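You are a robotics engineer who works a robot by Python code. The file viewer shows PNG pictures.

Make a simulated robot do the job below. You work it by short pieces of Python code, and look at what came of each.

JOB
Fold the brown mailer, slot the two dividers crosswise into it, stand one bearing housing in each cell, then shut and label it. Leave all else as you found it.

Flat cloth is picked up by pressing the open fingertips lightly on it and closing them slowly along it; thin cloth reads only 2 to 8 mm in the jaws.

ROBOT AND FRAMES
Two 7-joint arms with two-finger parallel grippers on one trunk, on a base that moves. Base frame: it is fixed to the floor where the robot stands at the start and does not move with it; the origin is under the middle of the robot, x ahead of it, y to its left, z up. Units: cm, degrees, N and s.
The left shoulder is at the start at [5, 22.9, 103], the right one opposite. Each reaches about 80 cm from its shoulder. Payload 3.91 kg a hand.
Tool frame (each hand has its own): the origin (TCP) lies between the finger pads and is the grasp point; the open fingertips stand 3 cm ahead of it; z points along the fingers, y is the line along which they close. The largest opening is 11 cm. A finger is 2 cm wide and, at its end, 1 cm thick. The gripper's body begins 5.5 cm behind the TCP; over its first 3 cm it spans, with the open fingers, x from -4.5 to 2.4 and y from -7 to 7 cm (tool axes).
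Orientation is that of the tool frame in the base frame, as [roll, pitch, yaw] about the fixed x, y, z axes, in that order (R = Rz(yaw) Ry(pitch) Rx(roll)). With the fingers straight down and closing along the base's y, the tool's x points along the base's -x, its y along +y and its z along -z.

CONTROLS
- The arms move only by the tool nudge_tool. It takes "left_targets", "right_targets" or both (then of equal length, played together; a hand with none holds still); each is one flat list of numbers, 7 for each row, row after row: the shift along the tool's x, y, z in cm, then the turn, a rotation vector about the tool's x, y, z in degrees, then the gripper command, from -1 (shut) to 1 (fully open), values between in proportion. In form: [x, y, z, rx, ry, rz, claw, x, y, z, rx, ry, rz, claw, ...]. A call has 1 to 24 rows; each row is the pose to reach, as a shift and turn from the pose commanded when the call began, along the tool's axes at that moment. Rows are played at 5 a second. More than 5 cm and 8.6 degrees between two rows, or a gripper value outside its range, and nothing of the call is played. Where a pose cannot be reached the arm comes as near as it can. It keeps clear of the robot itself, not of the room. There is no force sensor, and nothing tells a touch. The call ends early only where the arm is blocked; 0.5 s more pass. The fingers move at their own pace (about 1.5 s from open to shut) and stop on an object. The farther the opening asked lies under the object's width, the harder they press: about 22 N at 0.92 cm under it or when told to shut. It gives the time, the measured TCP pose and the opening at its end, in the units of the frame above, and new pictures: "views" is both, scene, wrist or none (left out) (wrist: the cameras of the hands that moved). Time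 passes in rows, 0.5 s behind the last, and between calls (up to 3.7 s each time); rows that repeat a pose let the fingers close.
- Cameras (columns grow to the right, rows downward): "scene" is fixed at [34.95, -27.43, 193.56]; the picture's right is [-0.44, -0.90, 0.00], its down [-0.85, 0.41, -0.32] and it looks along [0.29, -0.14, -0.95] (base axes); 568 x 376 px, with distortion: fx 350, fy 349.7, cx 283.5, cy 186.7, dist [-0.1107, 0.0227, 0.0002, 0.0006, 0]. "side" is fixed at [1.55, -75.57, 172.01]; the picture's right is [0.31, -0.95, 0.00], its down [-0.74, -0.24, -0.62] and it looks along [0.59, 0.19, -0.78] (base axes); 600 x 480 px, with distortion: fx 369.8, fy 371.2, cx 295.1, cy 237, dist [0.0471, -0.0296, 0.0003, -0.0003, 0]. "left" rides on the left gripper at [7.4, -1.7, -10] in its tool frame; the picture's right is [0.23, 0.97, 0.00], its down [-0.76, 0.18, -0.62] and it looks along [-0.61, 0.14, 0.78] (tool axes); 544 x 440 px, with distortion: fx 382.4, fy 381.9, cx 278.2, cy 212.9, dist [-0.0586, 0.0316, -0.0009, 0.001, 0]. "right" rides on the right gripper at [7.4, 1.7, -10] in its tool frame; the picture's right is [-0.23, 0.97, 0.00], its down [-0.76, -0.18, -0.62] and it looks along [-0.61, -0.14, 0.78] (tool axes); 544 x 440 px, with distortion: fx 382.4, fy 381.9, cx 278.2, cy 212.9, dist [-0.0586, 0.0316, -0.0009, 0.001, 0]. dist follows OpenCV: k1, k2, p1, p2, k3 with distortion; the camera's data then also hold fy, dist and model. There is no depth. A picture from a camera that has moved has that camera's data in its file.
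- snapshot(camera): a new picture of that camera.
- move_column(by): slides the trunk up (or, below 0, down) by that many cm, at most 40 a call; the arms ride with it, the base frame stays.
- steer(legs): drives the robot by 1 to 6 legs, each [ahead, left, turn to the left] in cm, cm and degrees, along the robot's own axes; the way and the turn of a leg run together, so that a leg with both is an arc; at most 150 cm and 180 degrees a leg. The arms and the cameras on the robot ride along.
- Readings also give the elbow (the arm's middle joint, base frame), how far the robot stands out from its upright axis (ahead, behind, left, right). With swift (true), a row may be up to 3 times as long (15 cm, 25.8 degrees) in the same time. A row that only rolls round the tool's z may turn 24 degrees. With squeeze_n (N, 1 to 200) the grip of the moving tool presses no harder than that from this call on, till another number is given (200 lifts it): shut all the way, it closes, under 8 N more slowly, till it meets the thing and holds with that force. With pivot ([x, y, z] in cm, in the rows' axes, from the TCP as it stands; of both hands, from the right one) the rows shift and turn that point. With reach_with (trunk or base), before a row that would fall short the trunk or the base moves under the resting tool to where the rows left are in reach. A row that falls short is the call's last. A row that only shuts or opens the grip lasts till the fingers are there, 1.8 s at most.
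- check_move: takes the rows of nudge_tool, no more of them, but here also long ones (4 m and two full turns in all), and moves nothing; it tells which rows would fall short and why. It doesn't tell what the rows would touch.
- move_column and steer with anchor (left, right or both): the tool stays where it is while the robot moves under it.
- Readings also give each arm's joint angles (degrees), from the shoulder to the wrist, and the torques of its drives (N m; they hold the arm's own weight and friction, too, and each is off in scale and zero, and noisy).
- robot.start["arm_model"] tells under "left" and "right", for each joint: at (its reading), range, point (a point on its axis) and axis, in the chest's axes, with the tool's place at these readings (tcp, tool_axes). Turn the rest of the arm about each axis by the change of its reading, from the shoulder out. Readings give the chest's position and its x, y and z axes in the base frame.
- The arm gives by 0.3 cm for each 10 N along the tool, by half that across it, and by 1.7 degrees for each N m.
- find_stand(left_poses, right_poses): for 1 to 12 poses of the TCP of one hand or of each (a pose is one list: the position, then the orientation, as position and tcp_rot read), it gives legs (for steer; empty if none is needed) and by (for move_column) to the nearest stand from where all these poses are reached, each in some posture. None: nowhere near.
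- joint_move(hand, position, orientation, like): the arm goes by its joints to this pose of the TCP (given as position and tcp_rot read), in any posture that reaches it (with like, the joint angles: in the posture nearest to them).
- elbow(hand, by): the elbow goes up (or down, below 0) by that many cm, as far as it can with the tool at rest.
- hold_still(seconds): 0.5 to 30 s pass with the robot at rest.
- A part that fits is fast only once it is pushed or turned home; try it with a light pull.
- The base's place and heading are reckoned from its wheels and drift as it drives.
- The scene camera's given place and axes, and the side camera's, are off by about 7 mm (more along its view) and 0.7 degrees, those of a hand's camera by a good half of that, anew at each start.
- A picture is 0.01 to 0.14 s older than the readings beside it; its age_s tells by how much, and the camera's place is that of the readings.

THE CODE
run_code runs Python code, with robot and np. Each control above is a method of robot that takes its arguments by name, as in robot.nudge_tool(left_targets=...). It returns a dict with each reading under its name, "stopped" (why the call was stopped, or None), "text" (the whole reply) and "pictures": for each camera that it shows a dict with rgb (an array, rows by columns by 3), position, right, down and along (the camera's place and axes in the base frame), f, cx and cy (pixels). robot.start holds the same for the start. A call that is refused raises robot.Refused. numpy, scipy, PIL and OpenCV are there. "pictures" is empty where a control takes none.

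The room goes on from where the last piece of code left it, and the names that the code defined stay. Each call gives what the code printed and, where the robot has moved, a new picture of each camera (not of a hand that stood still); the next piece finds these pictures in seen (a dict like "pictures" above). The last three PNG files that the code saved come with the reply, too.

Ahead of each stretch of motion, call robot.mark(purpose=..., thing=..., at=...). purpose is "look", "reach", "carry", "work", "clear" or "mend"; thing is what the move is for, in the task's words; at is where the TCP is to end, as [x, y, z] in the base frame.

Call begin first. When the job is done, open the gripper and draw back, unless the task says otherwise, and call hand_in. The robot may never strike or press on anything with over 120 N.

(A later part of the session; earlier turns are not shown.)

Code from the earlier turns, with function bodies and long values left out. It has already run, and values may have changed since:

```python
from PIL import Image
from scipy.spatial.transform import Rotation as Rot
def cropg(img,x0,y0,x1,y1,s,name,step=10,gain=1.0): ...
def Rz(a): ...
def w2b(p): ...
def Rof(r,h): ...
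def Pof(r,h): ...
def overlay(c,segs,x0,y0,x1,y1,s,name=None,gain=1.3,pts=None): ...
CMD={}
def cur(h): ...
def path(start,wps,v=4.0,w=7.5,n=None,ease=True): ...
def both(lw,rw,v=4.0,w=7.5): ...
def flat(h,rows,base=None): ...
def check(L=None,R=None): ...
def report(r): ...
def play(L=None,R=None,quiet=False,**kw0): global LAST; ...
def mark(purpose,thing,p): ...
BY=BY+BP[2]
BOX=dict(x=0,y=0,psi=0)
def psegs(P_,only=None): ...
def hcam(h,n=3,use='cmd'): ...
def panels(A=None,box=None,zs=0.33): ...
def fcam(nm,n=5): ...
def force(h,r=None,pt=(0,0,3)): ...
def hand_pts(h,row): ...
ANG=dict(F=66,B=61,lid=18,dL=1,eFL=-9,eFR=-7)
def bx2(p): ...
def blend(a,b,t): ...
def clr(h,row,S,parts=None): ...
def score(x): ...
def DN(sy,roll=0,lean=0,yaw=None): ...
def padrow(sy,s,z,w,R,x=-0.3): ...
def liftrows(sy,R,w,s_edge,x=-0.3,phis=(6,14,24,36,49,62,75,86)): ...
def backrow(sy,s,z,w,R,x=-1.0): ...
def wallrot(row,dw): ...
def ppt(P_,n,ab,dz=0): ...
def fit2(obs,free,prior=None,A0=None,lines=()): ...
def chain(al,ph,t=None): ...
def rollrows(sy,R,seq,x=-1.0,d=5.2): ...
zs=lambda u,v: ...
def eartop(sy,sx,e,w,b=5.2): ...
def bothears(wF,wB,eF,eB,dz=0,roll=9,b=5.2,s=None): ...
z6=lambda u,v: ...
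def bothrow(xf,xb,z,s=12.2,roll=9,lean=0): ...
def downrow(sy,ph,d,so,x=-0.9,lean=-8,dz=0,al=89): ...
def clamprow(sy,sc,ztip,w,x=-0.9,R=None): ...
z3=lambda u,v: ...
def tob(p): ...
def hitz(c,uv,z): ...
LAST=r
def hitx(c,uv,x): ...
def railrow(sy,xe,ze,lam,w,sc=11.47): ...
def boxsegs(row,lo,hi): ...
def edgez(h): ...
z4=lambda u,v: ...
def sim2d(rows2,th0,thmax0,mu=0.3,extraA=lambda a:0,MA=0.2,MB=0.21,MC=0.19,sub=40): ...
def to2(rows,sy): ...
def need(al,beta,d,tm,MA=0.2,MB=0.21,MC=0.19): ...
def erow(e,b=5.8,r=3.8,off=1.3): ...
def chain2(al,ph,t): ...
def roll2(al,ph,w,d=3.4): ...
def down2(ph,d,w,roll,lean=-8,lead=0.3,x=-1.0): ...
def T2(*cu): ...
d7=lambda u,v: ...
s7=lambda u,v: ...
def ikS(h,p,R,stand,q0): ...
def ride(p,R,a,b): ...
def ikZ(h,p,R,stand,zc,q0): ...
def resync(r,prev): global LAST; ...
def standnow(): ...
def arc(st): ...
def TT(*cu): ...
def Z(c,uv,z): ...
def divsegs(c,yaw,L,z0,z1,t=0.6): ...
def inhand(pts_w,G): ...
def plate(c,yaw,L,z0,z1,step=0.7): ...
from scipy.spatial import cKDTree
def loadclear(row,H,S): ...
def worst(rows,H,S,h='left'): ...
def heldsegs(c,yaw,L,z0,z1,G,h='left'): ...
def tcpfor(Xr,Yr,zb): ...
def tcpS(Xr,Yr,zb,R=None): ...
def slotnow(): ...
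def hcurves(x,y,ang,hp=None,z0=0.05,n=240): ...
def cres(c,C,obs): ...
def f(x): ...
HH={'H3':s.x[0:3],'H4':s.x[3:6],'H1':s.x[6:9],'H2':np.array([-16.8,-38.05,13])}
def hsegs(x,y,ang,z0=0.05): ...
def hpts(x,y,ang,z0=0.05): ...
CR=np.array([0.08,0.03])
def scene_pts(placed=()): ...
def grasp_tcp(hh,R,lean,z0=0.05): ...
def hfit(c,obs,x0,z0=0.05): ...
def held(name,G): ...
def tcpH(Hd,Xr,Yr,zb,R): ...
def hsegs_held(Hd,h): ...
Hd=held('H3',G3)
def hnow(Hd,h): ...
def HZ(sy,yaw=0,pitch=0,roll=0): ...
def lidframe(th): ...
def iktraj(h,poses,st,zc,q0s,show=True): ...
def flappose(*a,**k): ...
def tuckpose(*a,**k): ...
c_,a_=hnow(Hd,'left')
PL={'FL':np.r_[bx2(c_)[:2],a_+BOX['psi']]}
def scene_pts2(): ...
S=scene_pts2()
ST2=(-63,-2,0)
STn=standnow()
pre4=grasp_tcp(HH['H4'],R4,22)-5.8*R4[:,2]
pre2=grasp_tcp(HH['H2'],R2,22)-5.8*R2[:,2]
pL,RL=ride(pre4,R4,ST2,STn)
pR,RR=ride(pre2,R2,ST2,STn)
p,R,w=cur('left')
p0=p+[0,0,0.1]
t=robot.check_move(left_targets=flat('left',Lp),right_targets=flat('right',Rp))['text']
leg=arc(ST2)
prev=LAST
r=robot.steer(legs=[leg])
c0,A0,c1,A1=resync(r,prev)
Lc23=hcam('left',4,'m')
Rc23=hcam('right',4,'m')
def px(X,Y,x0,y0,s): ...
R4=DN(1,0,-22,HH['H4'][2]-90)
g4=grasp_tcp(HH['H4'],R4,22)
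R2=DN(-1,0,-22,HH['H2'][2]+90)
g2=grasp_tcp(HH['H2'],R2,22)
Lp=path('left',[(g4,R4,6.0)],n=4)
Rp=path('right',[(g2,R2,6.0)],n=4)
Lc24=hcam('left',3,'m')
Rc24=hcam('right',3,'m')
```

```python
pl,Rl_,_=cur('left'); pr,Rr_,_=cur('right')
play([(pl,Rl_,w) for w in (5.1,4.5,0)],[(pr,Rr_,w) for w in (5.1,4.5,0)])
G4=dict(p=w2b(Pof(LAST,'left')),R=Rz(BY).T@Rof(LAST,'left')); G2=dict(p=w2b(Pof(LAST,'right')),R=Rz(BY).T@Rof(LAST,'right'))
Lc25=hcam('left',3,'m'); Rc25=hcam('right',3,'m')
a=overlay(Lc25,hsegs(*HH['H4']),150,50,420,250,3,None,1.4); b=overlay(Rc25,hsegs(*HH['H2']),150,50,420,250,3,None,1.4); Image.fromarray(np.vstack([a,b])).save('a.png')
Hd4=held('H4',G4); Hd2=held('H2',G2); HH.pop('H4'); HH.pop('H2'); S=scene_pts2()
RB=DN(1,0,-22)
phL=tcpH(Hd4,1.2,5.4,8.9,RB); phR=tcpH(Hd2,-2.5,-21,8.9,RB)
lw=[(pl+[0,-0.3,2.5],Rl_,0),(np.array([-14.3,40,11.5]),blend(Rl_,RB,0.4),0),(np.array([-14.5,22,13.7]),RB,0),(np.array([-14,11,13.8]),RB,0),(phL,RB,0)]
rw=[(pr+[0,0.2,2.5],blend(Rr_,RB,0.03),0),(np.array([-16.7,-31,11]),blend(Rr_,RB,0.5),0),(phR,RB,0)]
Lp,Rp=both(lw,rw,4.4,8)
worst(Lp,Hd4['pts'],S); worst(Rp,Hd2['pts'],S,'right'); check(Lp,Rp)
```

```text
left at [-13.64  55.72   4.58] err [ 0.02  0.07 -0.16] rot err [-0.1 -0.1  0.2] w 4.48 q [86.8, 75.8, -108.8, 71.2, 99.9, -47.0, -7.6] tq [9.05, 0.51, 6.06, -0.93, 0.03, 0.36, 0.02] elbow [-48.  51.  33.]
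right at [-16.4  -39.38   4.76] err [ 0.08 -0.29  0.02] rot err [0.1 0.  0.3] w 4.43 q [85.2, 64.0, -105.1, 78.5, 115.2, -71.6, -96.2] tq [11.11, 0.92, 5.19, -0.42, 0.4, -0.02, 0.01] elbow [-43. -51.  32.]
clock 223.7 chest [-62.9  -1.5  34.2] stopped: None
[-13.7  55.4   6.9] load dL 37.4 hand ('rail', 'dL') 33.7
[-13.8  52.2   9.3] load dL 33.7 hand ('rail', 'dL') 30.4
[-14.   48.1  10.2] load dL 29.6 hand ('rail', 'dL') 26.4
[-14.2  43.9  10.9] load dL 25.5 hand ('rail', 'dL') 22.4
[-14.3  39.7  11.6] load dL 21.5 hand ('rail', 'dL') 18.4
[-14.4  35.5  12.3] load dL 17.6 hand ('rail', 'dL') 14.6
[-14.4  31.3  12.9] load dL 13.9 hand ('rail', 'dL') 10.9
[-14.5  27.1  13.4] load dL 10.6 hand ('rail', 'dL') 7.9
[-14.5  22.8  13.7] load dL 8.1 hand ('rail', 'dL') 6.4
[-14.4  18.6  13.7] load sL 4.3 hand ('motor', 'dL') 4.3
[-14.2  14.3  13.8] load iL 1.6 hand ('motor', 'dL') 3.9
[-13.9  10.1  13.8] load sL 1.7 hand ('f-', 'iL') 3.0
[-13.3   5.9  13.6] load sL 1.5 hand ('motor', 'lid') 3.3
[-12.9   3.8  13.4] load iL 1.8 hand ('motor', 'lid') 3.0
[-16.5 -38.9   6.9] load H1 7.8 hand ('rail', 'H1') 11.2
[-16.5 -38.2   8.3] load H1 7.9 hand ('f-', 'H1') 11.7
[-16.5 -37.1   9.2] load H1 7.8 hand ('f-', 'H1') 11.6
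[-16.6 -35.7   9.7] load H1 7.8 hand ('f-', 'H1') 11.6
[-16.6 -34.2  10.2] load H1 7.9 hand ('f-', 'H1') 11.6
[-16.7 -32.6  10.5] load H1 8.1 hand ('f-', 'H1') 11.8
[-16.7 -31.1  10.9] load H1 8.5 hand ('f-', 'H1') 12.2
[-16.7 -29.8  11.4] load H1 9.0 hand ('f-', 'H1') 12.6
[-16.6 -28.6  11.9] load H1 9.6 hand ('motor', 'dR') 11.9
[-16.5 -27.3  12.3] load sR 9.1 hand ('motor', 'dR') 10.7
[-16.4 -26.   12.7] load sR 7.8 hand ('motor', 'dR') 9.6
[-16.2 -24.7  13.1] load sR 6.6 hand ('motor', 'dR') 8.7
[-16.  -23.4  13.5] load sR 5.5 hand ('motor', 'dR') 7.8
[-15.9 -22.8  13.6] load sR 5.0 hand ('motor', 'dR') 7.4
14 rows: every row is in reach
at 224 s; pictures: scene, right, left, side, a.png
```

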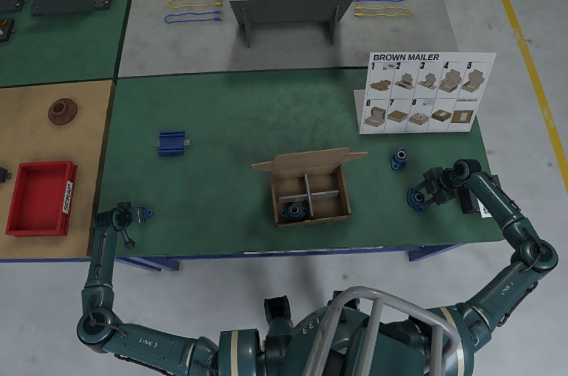

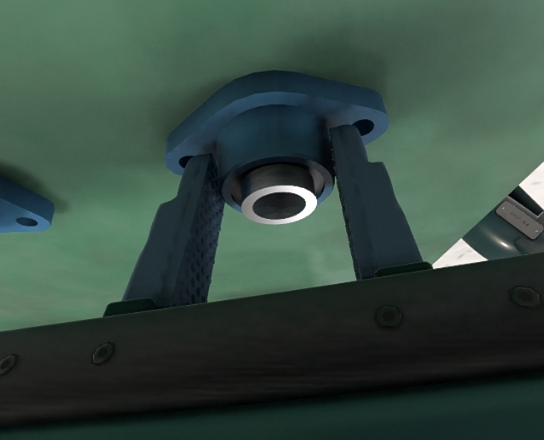

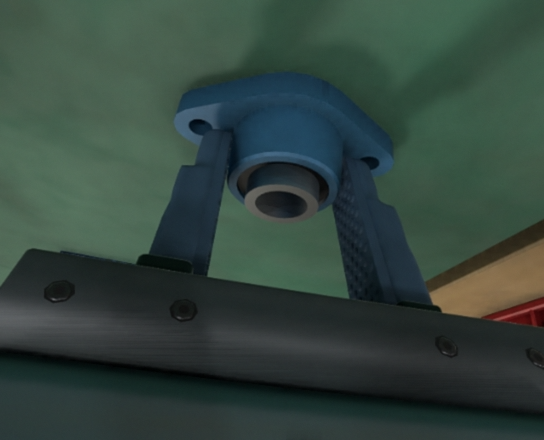

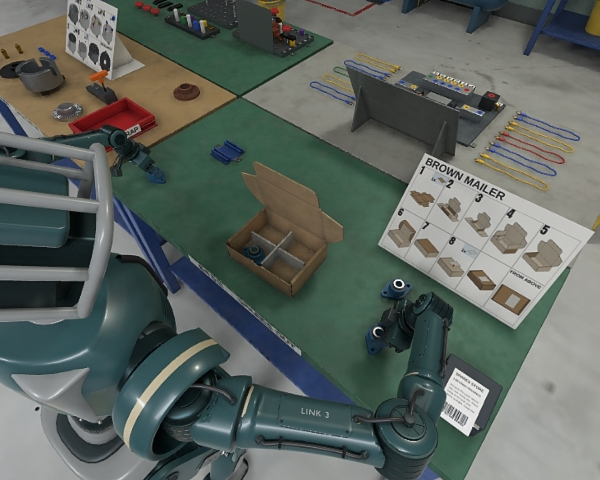

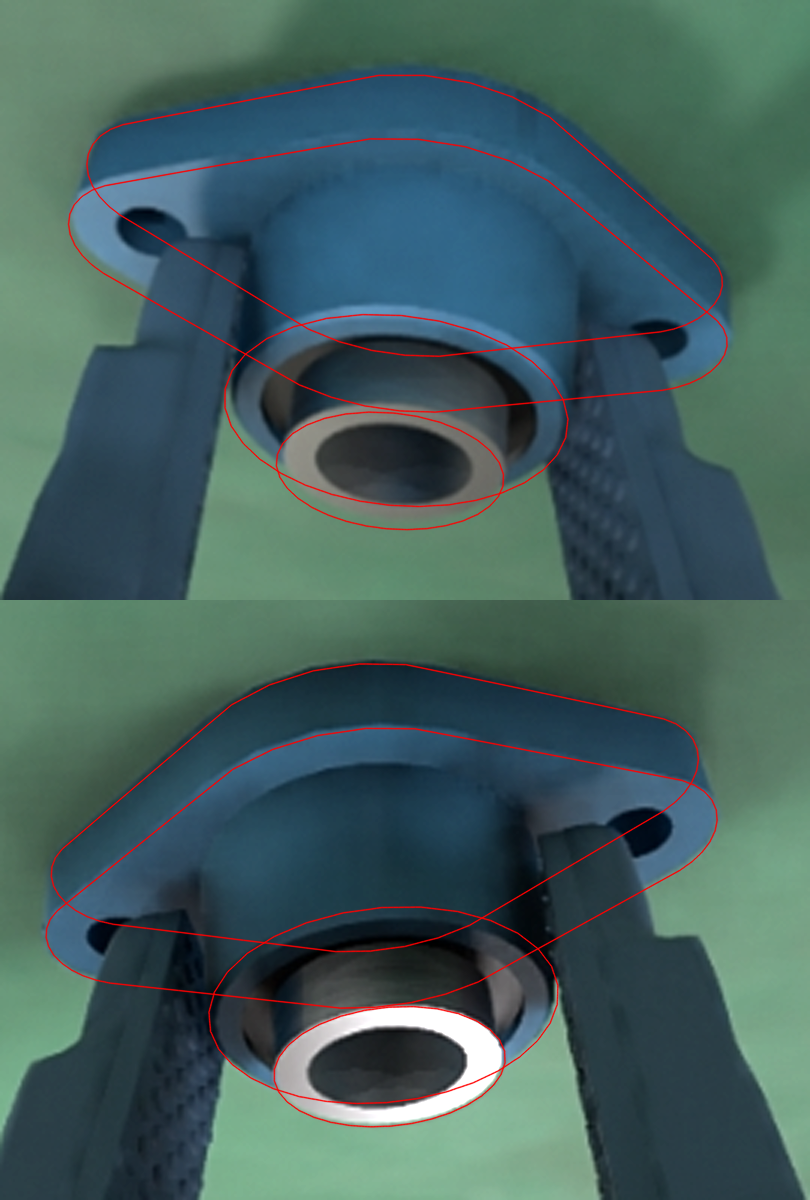

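```python
mark('carry','bearing housings',phL); play(Lp,Rp)
Lc26=hcam('left',4,'m'); Rc26=hcam('right',4,'m'); Dc=fcam('side',4); Sc=fcam('scene',4)
def crosssegs():
    c=bx2((CR[0],CR[1],0)); return divsegs(c[:2],BOX['psi'],19.4,0.33,5.35)+divsegs(c[:2],BOX['psi']+90,14.3,0.33,5.35)
overlay(Lc26,hsegs_held(Hd4,'left')+crosssegs()+psegs(panels()),0,0,544,320,2,'a.png',1.4); overlay(Rc26,hsegs_held(Hd2,'right')+crosssegs()+psegs(panels()),0,0,544,320,2,'b.png',1.4); print(force('left'),force('right'))
```

```text
left at [-12.82   3.79  13.46] err [ 0.09 -0.02  0.03] rot err [-0.1 -0.1  0.1] w 4.48 q [96.0, 23.2, -102.4, 100.7, 71.2, -75.7, 83.8] tq [15.48, 0.37, 8.04, -0.71, -0.7, 0.06, 0.05] elbow [-29.  32.  37.]
right at [-16.   -22.97  13.56] err [-0.06 -0.17 -0.05] rot err [ 0.1 -0.2  0.4] w 4.43 q [100.9, 54.2, -108.5, 118.0, 70.6, -68.3, 66.1] tq [12.73, -1.27, 6.87, -0.56, -0.63, 0.23, 0.06] elbow [-38. -49.  37.]
clock 227.9 chest [-62.9  -1.5  33.9] stopped: None
[ 0.3 -0.2 -5.3] [ 0.1  0.3 -4.8]
at 228 s; pictures: scene, right, left, side, a.png, b.png
```

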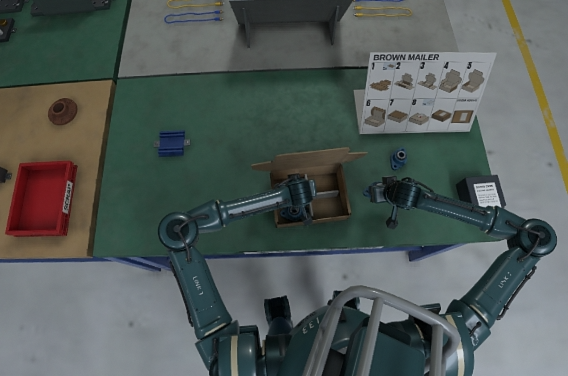

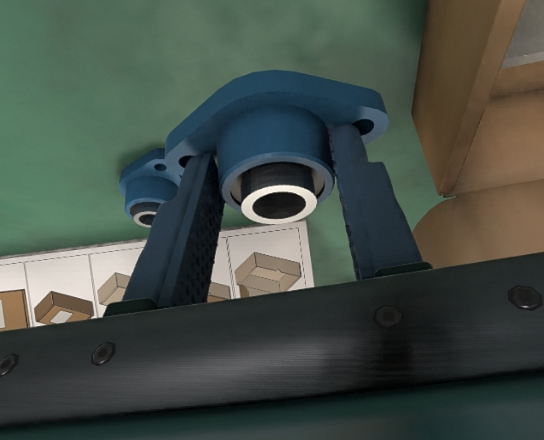

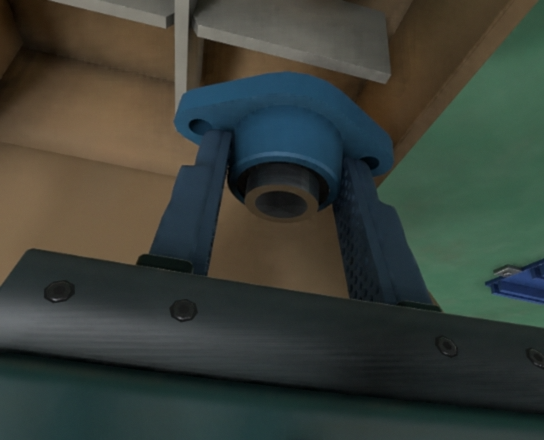

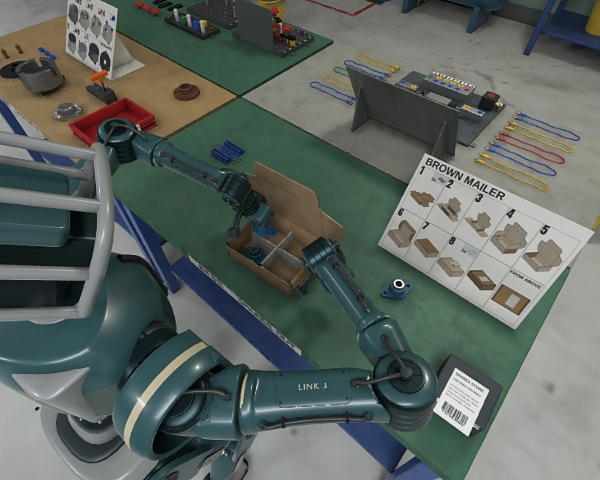

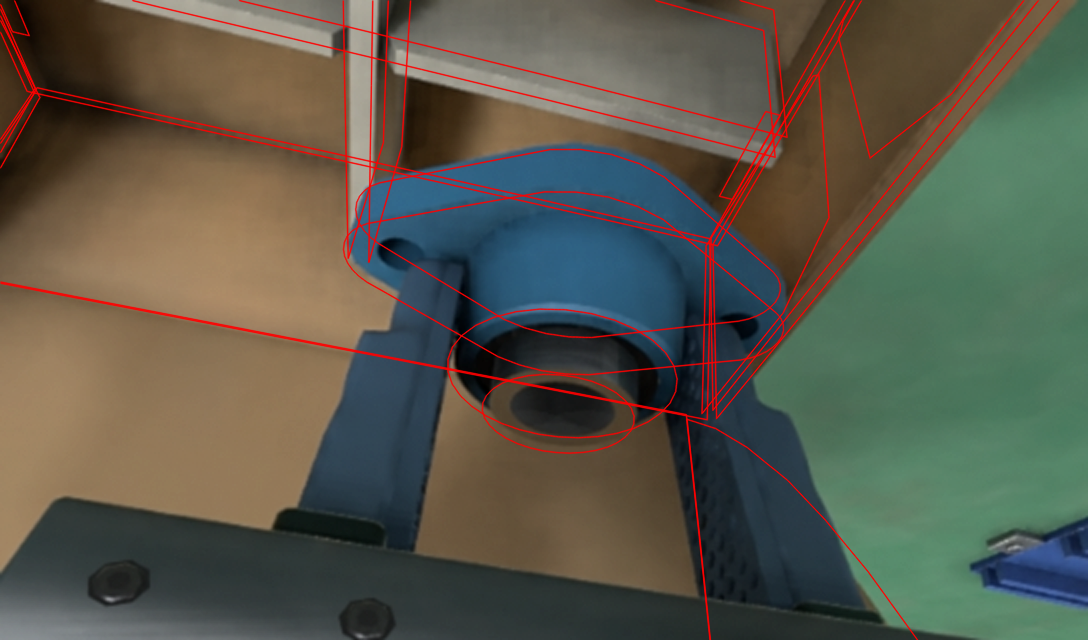

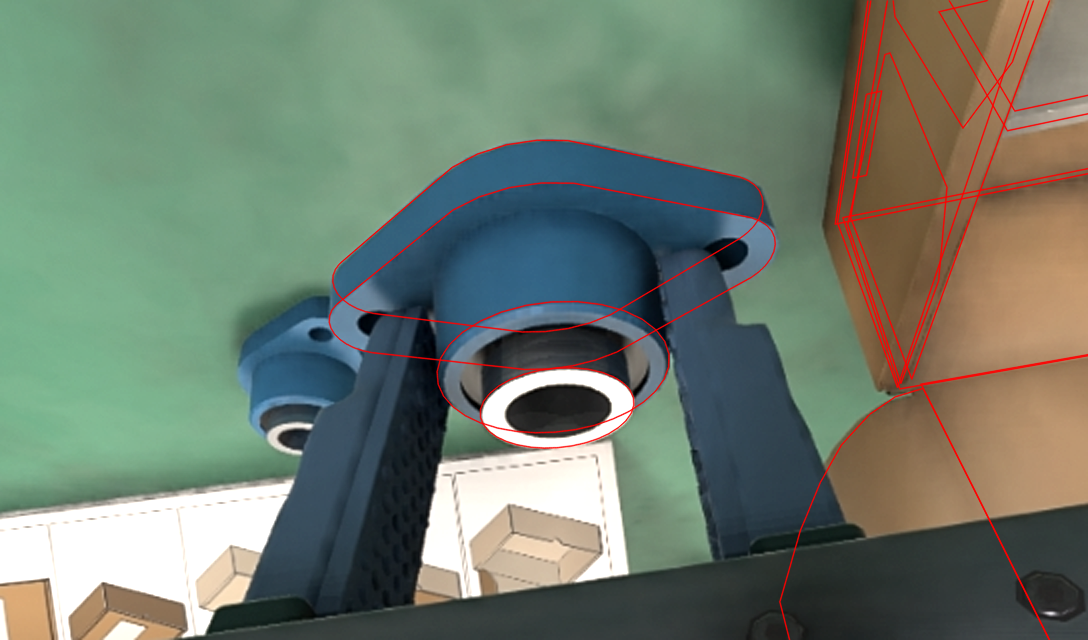

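```python
for uv in [px(395,73,0,0,2),px(772,166,0,0,2),px(332,57,0,0,2),px(348,100,0,0,2),px(372,100,0,0,2)]: print(hitz(Lc26,uv,5.35).round(2))
print('left wall top inner',hitz(Lc26,px(1010,0,0,0,2),7.65).round(2),'outer',hitz(Lc26,px(1078,0,0,0,2),7.65).round(2))
print('right wall top',hitz(Rc26,px(1010,0,0,0,2),7.65).round(2),hitz(Rc26,px(1048,0,0,0,2),7.65).round(2))
c_=bx2((0.12,0.0,0)); BOX['x'],BOX['y']=float(c_[0]),float(c_[1]); CR=np.array([0.15,0.03]); S=scene_pts2()
e=np.array([0.05,-0.02,-0.03])
Lp=path('left',[(tcpH(Hd4,3.9,5.45,6.2,RB)-e,RB,0),(tcpH(Hd4,4.25,5.45,1.2,RB)-e,RB,0)],v=2.6)+[(tcpH(Hd4,4.25,5.45,z,RB)-e,RB,0) for z in (0.55,0.15)]
worst(Lp,Hd4['pts'],{k:v for k,v in S.items() if k!='base'})
```

```text
[0.64 0.86 5.35]
[0.65 9.79 5.35]
[ 0.61 -0.53  5.35]
[ 1.66 -0.19  5.35]
[1.5  0.36 5.35]
left wall top inner [-5.3  10.85  7.65] outer [-5.58 11.84  7.65]
right wall top [ -5.05 -12.01   7.65] [ -4.87 -11.32   7.65]
[-12.    3.9  12.9] load iL 1.5 hand ('motor', 'lid') 2.4
[-10.3   4.   11.3] load iL 1.2 hand ('motor', 'lid') 1.1
[-9.9  4.   9.1] load short 0.6 hand ('motor', 'lid') 1.2
[-9.8  4.   6.9] load short 0.6 hand ('motor', 'lid') 1.6
[-9.8  4.   5.8] load short 0.6 hand ('motor', 'lid') 1.8
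[-9.8  4.   5.1] load short 0.6 hand ('f-', 'long') 1.6
[-9.8  4.   4.7] load short 0.6 hand ('rail', 'iL') 1.3
at 228 s; pictures: none, as the robot has not moved
```

```python
CR=np.array([0.2,0.06])
Lp=path('left',[(tcpH(Hd4,4.0,5.5,6.2,RB)-e,RB,0),(tcpH(Hd4,4.3,5.5,1.2,RB)-e,RB,0)],v=2.6)+[(tcpH(Hd4,4.3,5.5,z,RB)-e,RB,0) for z in (0.55,0.15)]
mark('carry','bearing housing',Lp[-1][0]); play(Lp)
print(hnow(Hd4,'left'),force('left'))
Lc27=hcam('left',4,'m'); overlay(Lc27,hsegs_held(Hd4,'left')+crosssegs(),0,0,544,320,2,'a.png',1.5);
```

```text
left at [-9.61  4.17  4.99] err [0.13 0.12 0.28] rot err [-0.1 -0.1  0.1] w 4.48 q [86.8, 19.8, -107.0, 89.3, 64.0, -66.7, 80.9] tq [15.8, 0.17, 7.31, 0.15, -0.49, 0.18, -0.01] elbow [-28.  30.  32.]
right at [-15.98 -22.89  13.55] err [-0.05 -0.09 -0.06] rot err [ 0.1 -0.1  0.4] w 4.43 q [100.6, 54.1, -108.7, 117.9, 70.1, -68.0, 66.3] tq [13.21, -0.62, 7.24, -0.34, -0.51, 0.32, -0.03] elbow [-39. -48.  37.]
clock 229.7 chest [-62.9  -1.5  34.3] stopped: None
(array([4.4 , 5.63, 0.46]), 89.8) [ 0.4  0.2 -3.7]
at 230 s; pictures: scene, left, side, a.png
```

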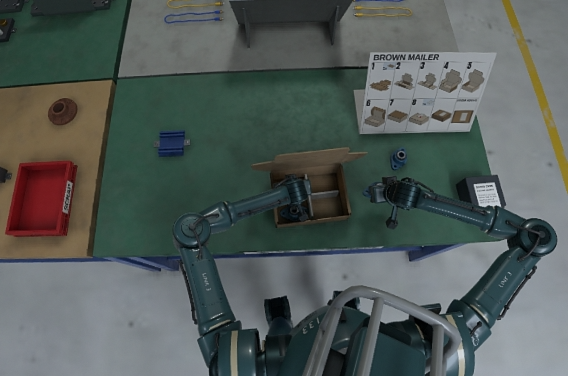

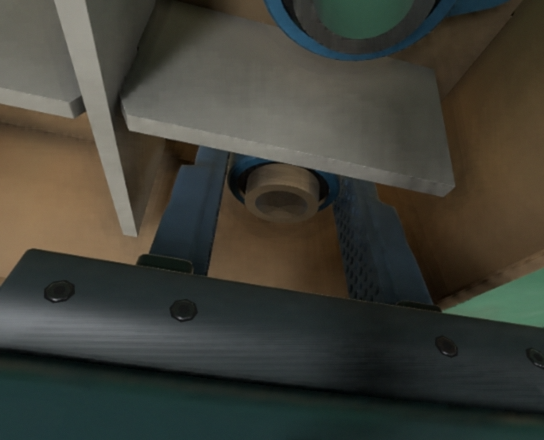

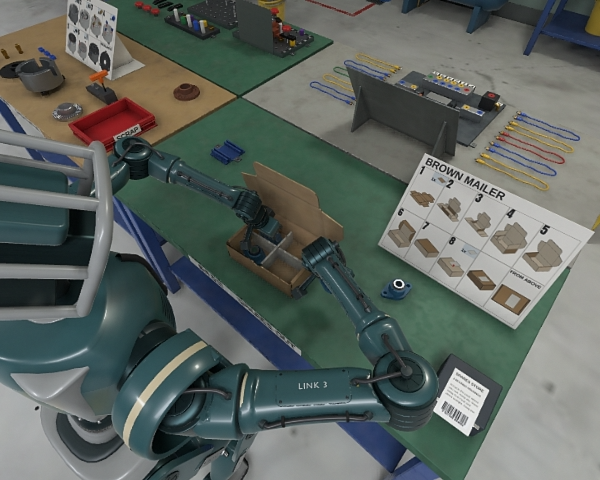

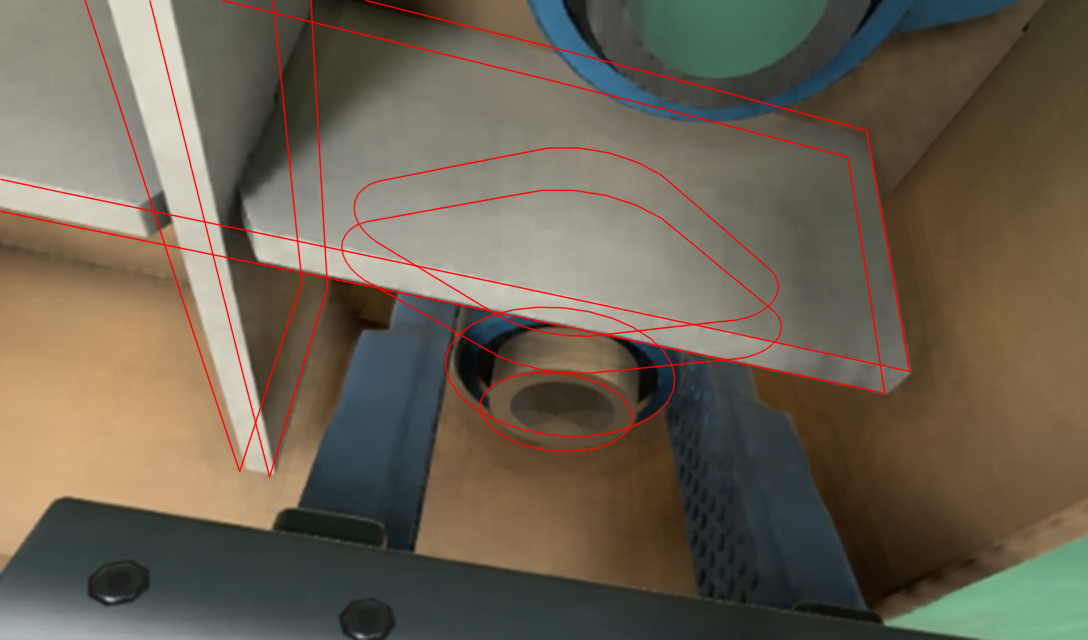

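```python
p,R,w=cur('left'); p0=p+[-0.03,-0.08,-0.25]
PL['BL']=np.r_[bx2((4.37,5.55,0))[:2],89.8+BOX['psi']]; S=scene_pts2()
TH0=180-ANG['B']-ANG['lid']; print(TH0)
pf,Rf=flappose(1,TH0,0,17); preL=pf-6.0*Rf[:,2]
lw=[(p0-4.5*R[:,2],R,5.5),(np.array([-14.5,7,14]),blend(R,Rf,0.08),5),(np.array([-16.5,14,22]),blend(R,Rf,0.55),4),(np.array([-13.5,15.5,27]),blend(R,Rf,0.9),3.6),(preL,Rf,3.6)]
Lp=path((p0,R,5.5),lw,v=4.2,w=8)
phR=tcpH(Hd2,1.2,-5.4,8.9,RB)
Rp=[cur('right')]*3+path('right',[(np.array([-14.6,-14,13.7]),RB,0),(phR,RB,0)],n=len(Lp)-3)
for a,b in zip(Lp,Rp):
    c=clr('left',a,S); k=min(c,key=c.get); d=cKDTree(hand_pts('left',a)).query(hand_pts('right',b))[0].min(); ld=loadclear(b,Hd2['pts'],S); k2=min(ld,key=ld.get)
    print(a[0].round(1),k,round(c[k],1),'| hands',round(d,1),b[0].round(1),k2,ld[k2])
check(Lp,Rp)
```

```text
76.95
[-10.5   3.9   6.3] ('f+', 'BL') 0.5 | hands 13.4 [-15.9 -22.8  13.6] sR 5.0
[-12.1   4.2   9.9] ('f-', 'long') 1.5 | hands 13.1 [-15.9 -22.8  13.6] sR 5.0
[-13.9   6.1  12.8] ('f+', 'iL') 2.0 | hands 14.9 [-15.9 -22.8  13.6] sR 5.0
[-14.9   7.9  15.2] ('motor', 'lid') 4.3 | hands 15.9 [-15.9 -22.1  13.6] sR 4.3
[-15.4   9.4  16.9] ('motor', 'tuck') 4.6 | hands 16.1 [-15.7 -20.6  13.7] sR 3.0
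[-15.9  10.9  18.3] ('motor', 'tuck') 5.1 | hands 16.4 [-15.5 -19.2  13.7] sR 1.8
[-16.2  12.2  19.5] ('f+', 'dL') 5.6 | hands 16.9 [-15.3 -17.7  13.7] sR 1.4
[-16.4  13.2  20.7] ('f+', 'dL') 5.3 | hands 17.4 [-15.  -16.3  13.7] iR 1.7
[-16.5  14.   22. ] ('f+', 'dL') 5.1 | hands 17.5 [-14.8 -14.8  13.7] sR 1.4
[-16.3  14.5  23.4] ('f+', 'dL') 4.8 | hands 17.5 [-14.5 -13.4  13.7] sR 1.4
[-15.8  15.   25. ] ('f+', 'dL') 4.8 | hands 17.2 [-14.1 -12.   13.7] sR 1.4
[-15.   15.3  26.3] ('f+', 'dL') 4.9 | hands 16.4 [-13.8 -10.6  13.7] iR 1.7
[-13.8  15.5  27. ] ('f+', 'dL') 4.7 | hands 15.4 [-13.4  -9.2  13.7] sR 1.4
[-11.   15.4  26.9] ('f+', 'dL') 3.6 | hands 14.2 [-12.9  -7.8  13.6] iR 1.4
[-9.1 15.2 26.7] ('f-', 'dL') 3.4 | hands 13.8 [-12.7  -7.1  13.6] iR 1.8
15 rows: every row is in reach
at 230 s; pictures: scene, side
```

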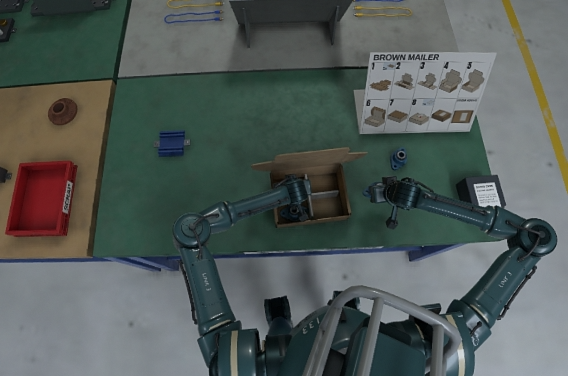

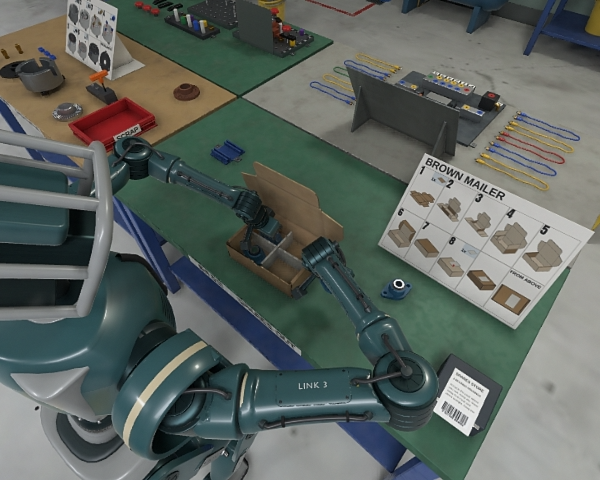

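```python
lw[0]=(p0+[-1.0,0,4.8],R,5.5); lw[1]=(np.array([-14,7.5,14.5]),blend(R,Rf,0.08),5)
Lp=path((p0,R,5.5),lw,v=4.2,w=8)
Rp=[cur('right')]*2+path('right',[(np.array([-14.6,-14,13.8]),RB,0),(phR,RB,0)],n=len(Lp)-2)
print(min(min(clr('left',a,S).values()) for a in Lp[1:]))
play([(p0,R,0)],quiet=True); print(force('left'))
mark('clear','bearing housing',p0+[-1,0,4.8]); play([(p0,R,5.5)],quiet=True)
mark('carry','bearing housing',phR); play(Lp,Rp)
Lc28=hcam('left',4,'m'); Rc28=hcam('right',4,'m'); Dc=fcam('side',4); Sc=fcam('scene',4)
overlay(Lc28,psegs(panels()),0,0,544,320,2,'a.png',1.4); overlay(Rc28,hsegs_held(Hd2,'right')+crosssegs(),0,0,544,320,2,'b.png',1.4); print(force('left'),force('right'))
```

```text
1.8593867153831085
[-0.9  2.2  4.3]
left at [-8.91 15.3  26.87] err [0.15 0.07 0.15] rot err [-0.2  0.   0.2] w 3.6 q [105.9, 43.4, -93.5, 90.1, 103.3, -75.9, -42.6] tq [13.41, -0.67, 6.46, -1.14, -0.08, 0.4, 0.06] elbow [-35.  41.  40.]
right at [-12.81  -7.17  13.65] err [-0.11 -0.1   0.04] rot err [ 0.1 -0.3  0.5] w 4.43 q [98.1, 24.5, -104.4, 102.0, 72.7, -72.4, 79.3] tq [15.2, 0.97, 7.02, -0.99, -0.71, 0.22, -0.04] elbow [-29. -35.  38.]
clock 234.4 chest [-62.9  -1.6  33.8] stopped: None
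[-0.3 -0.2 -0.1] [-0.4 -0.3 -4.3]
at 234 s; pictures: scene, right, left, side, a.png, b.png
```

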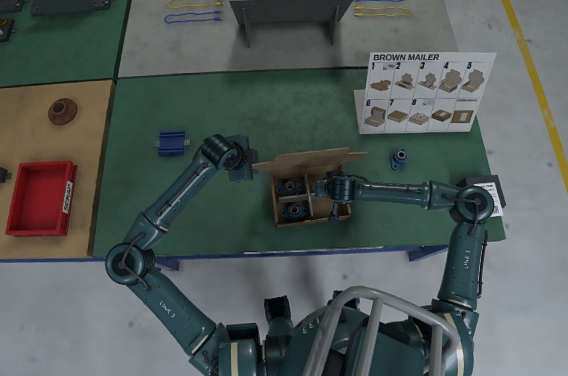

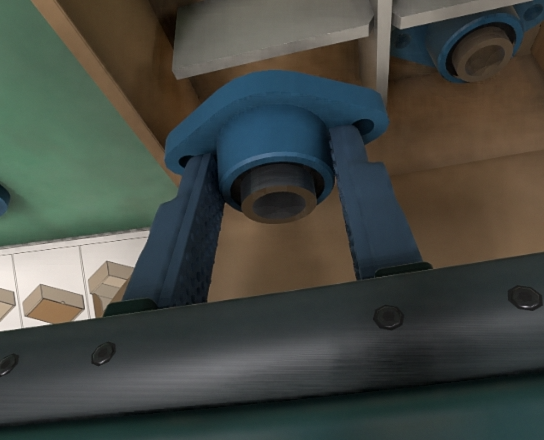

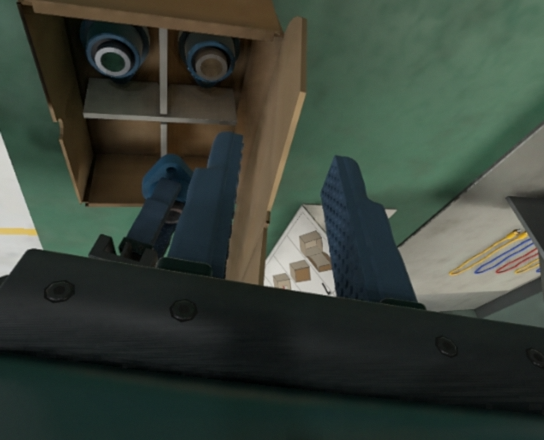

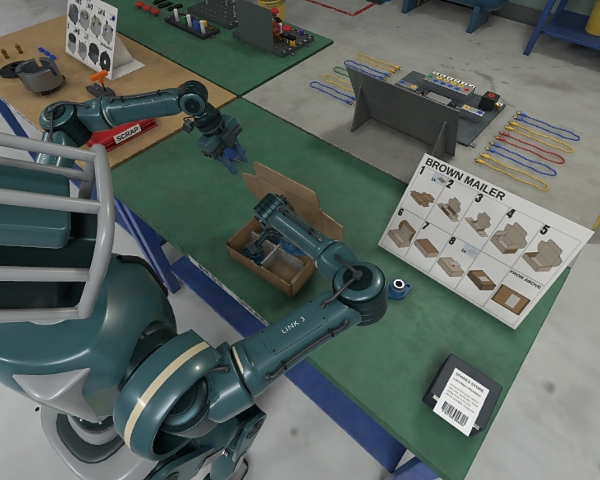

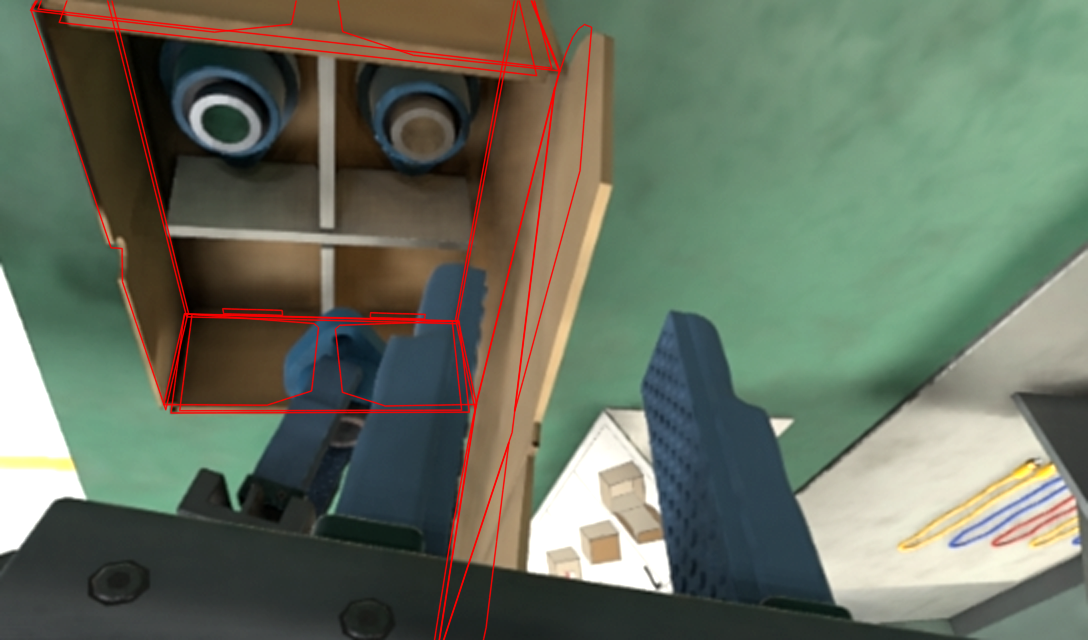

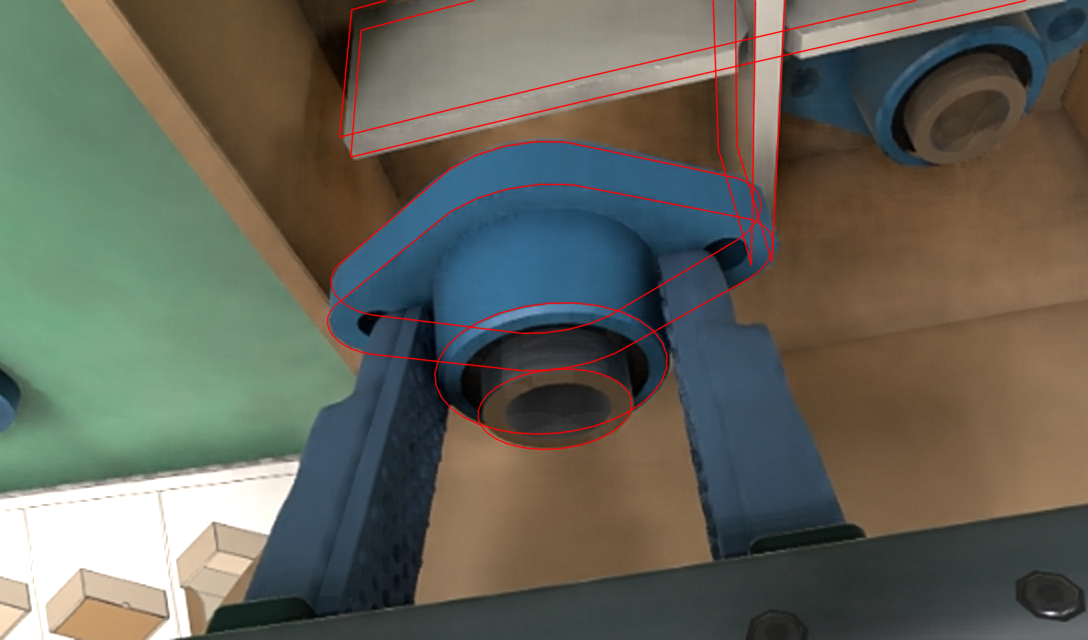

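```python
e=np.array([-0.05,-0.08,0.12])
Rp=path('right',[(tcpH(Hd2,4.0,-5.35,6.2,RB)-e,RB,0),(tcpH(Hd2,4.3,-5.35,1.2,RB)-e,RB,0)],v=2.6)+[(tcpH(Hd2,4.3,-5.35,z,RB)-e,RB,0) for z in (0.55,0.12)]
mark('carry','bearing housing',Rp[-1][0]); play(None,Rp)
print(hnow(Hd2,'right'),force('right'))
Rc29=hcam('right',4,'m'); Lc29=hcam('left',4,'m'); overlay(Rc29,hsegs_held(Hd2,'right')+crosssegs(),0,0,544,320,2,'a.png',1.5); cropg(Lc29['rgb'],0,0,320,260,4,'b.png',20,1.6)
```

```text
left at [-8.96 15.34 26.86] err [0.09 0.1  0.14] rot err [-0.2 -0.1  0.2] w 3.6 q [105.6, 43.6, -93.7, 90.5, 103.0, -75.4, -42.4] tq [13.02, -0.89, 6.6, -1.3, -0.1, 0.44, 0.02] elbow [-35.  41.  41.]
right at [-9.69 -6.83  4.94] err [-0.13 -0.    0.23] rot err [ 0.1 -0.3  0.5] w 4.43 q [88.0, 20.0, -108.5, 89.7, 65.2, -63.9, 76.8] tq [13.16, -0.1, 4.89, -0.66, -0.25, 0.08, 0.0] elbow [-28. -34.  32.]
clock 236.2 chest [-62.9  -1.5  34.2] stopped: None
(array([ 4.25, -5.25,  0.23]), -89.9) [-0.6 -0.1  1.9]
at 236 s; pictures: scene, right, side, a.png, b.png
```

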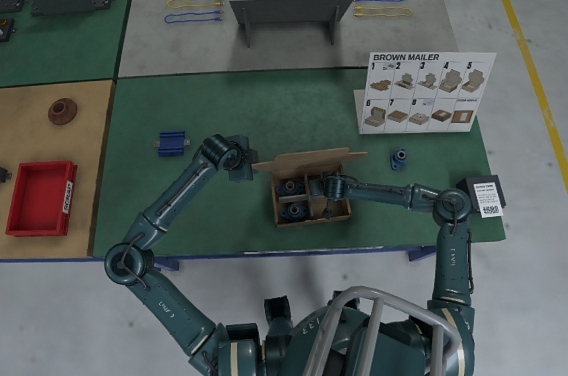

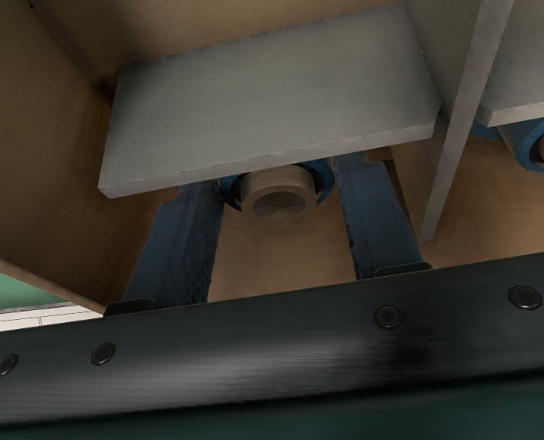

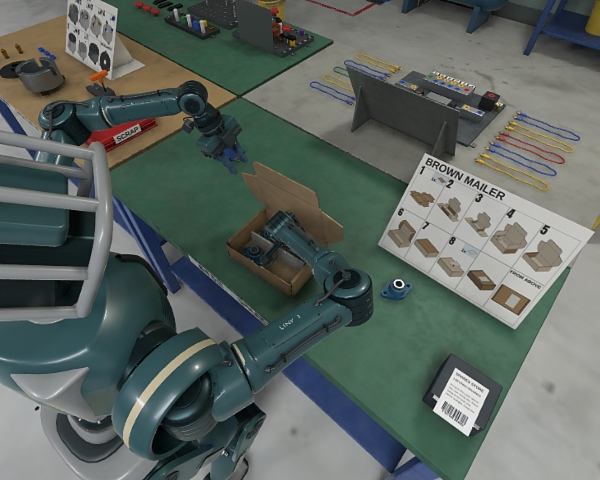

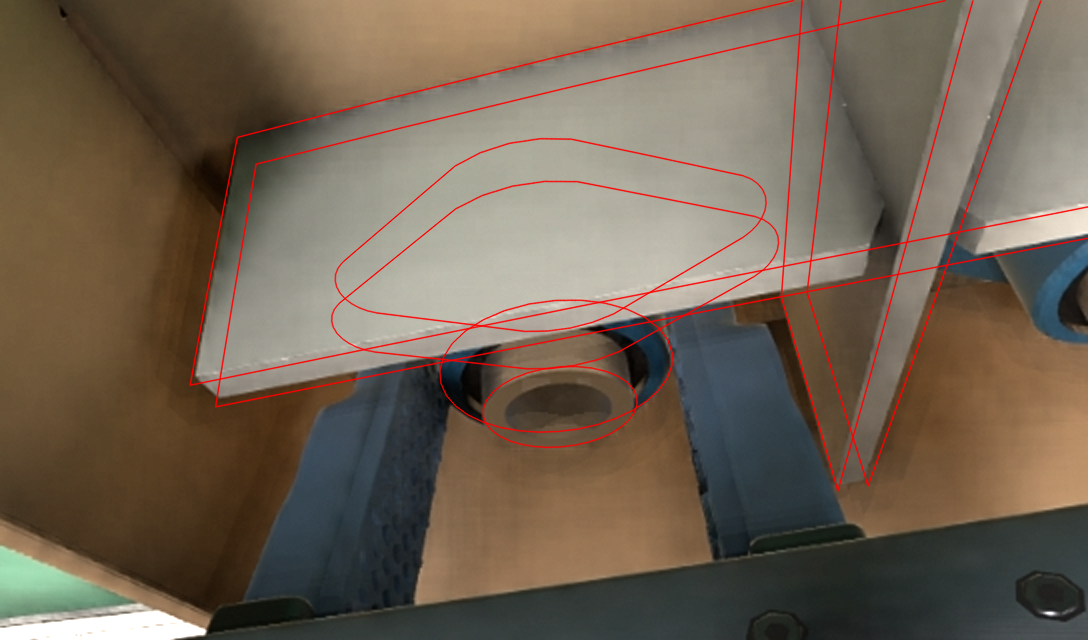

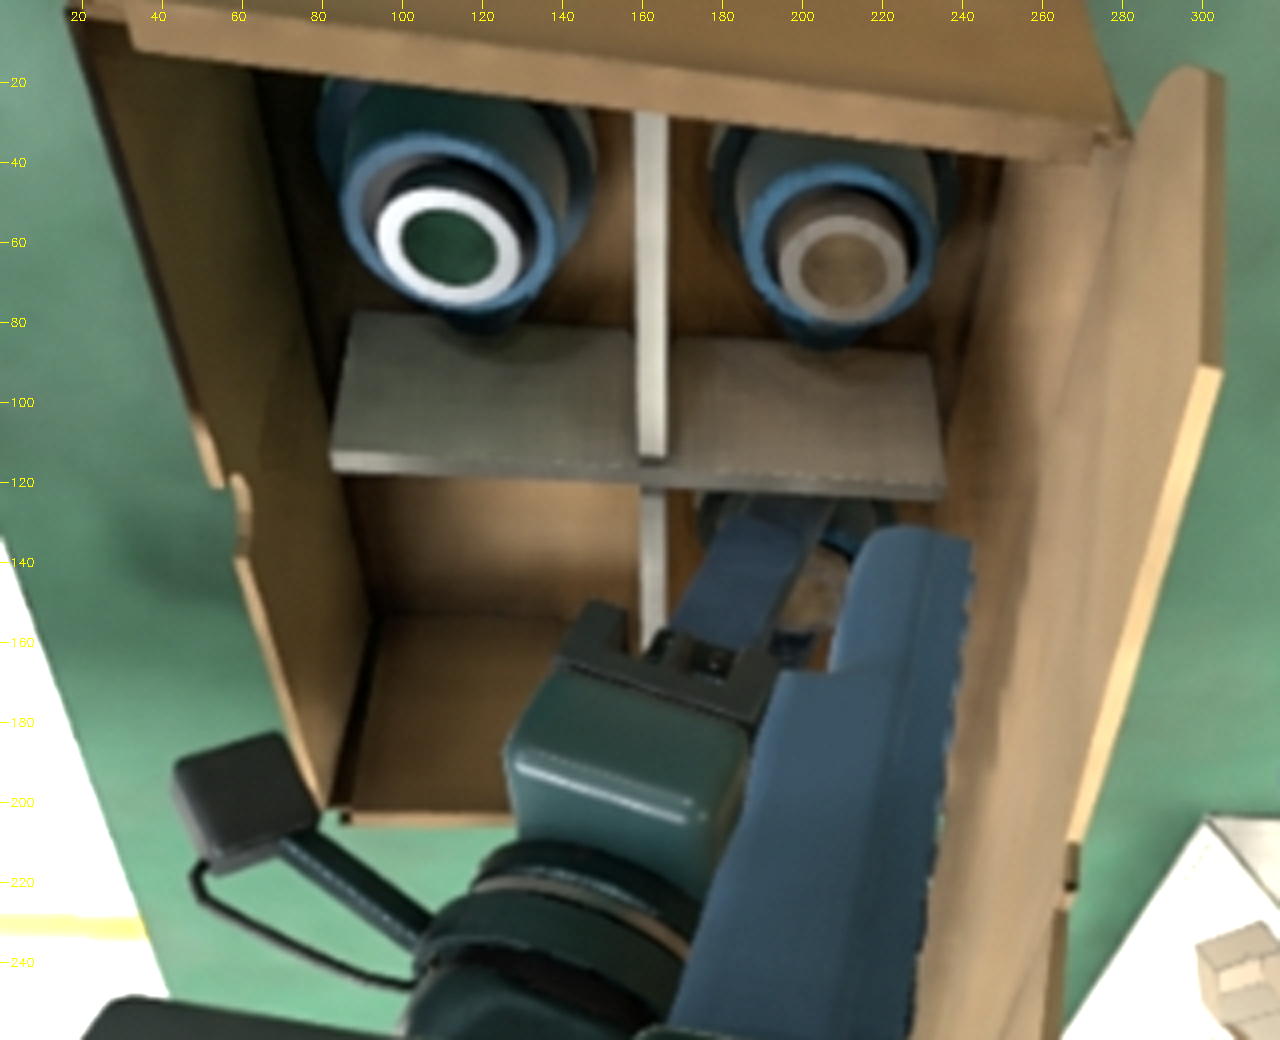

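```python
PL['BR']=np.r_[bx2((4.25,-5.25,0))[:2],90+BOX['psi']]; S=scene_pts2()
p,R,w=cur('right'); p0=p+[0,0,0.12]
R1=DN(-1,0,-15,HH['H1'][2]+90); pre1=grasp_tcp(HH['H1'],R1,15)-5.8*R1[:,2]
Rp=path((p0,R,5.5),[(p0+[-1.0,0,4.8],R,5.5),(np.array([-13,-11,13.3]),blend(R,R1,0.05),5.8),(np.array([-11.5,-23,13]),blend(R,R1,0.45),6.5),(pre1,R1,7)],v=4.4,w=7.5)
for a in Rp:
    c=clr('right',a,S); k=min(c,key=c.get); print(a[0].round(1),k,round(c[k],1))
t=robot.check_move(right_targets=flat('right',Rp+[(grasp_tcp(HH['H1'],R1,15),R1,6)]))['text']; print(t)
if 'every row' in t and min(min(clr('right',a,S).values()) for a in Rp[1:])>1.0:
    mark('clear','bearing housing',p0+[-1,0,4.8]); play(None,[(p0,R,5.5)],quiet=True); print(LAST['right_width'])
    mark('reach','bearing housing',pre1); play(None,Rp)
    Rc30=hcam('right',4,'m'); overlay(Rc30,hsegs(*HH['H1']),130,0,410,240,4,'b.png',1.4)
```

```text
[-9.9 -6.8  6.9] ('f+', 'BR') 0.7
[-11.1  -7.2  10.8] ('f-', 'iR') 1.9
[-12.9 -10.2  13.2] ('f-', 'iR') 2.3
[-12.9 -13.9  13.3] ('f+', 'iR') 3.1
[-12.4 -18.   13.2] ('f+', 'sR') 2.5
[-11.7 -22.   13. ] ('motor', 'dR') 3.6
[-10.7 -25.6  12.8] ('motor', 'dR') 4.9
[ -9.  -29.   12.3] ('f-', 'H1') 6.6
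[ -6.7 -32.2  11.6] ('f-', 'H1') 4.5
[ -4.  -35.2  10.8] ('f-', 'H1') 3.7
[ -2.5 -36.7  10.3] ('f-', 'H1') 4.1
every row is in reach
5.48
left at [-8.96 15.25 26.75] err [0.09 0.02 0.03] rot err [-0.2 -0.1  0.2] w 3.6 q [105.7, 43.5, -93.7, 90.4, 103.1, -75.5, -42.4] tq [13.05, -1.53, 6.5, -1.56, 0.03, 0.31, -0.01] elbow [-35.  41.  41.]
right at [ -2.7  -36.84  10.44] err [-0.2  -0.19  0.09] rot err [ 0.2 -0.1  0.2] w 6.96 q [88.9, 45.2, -99.2, 57.2, 106.3, -70.9, -48.3] tq [14.34, 0.1, 4.61, -0.43, 0.35, 0.14, -0.04] elbow [-35. -45.  33.]
clock 239.7 chest [-63.1  -1.5  34.1] stopped: None
at 240 s; pictures: scene, right, side, b.png
```

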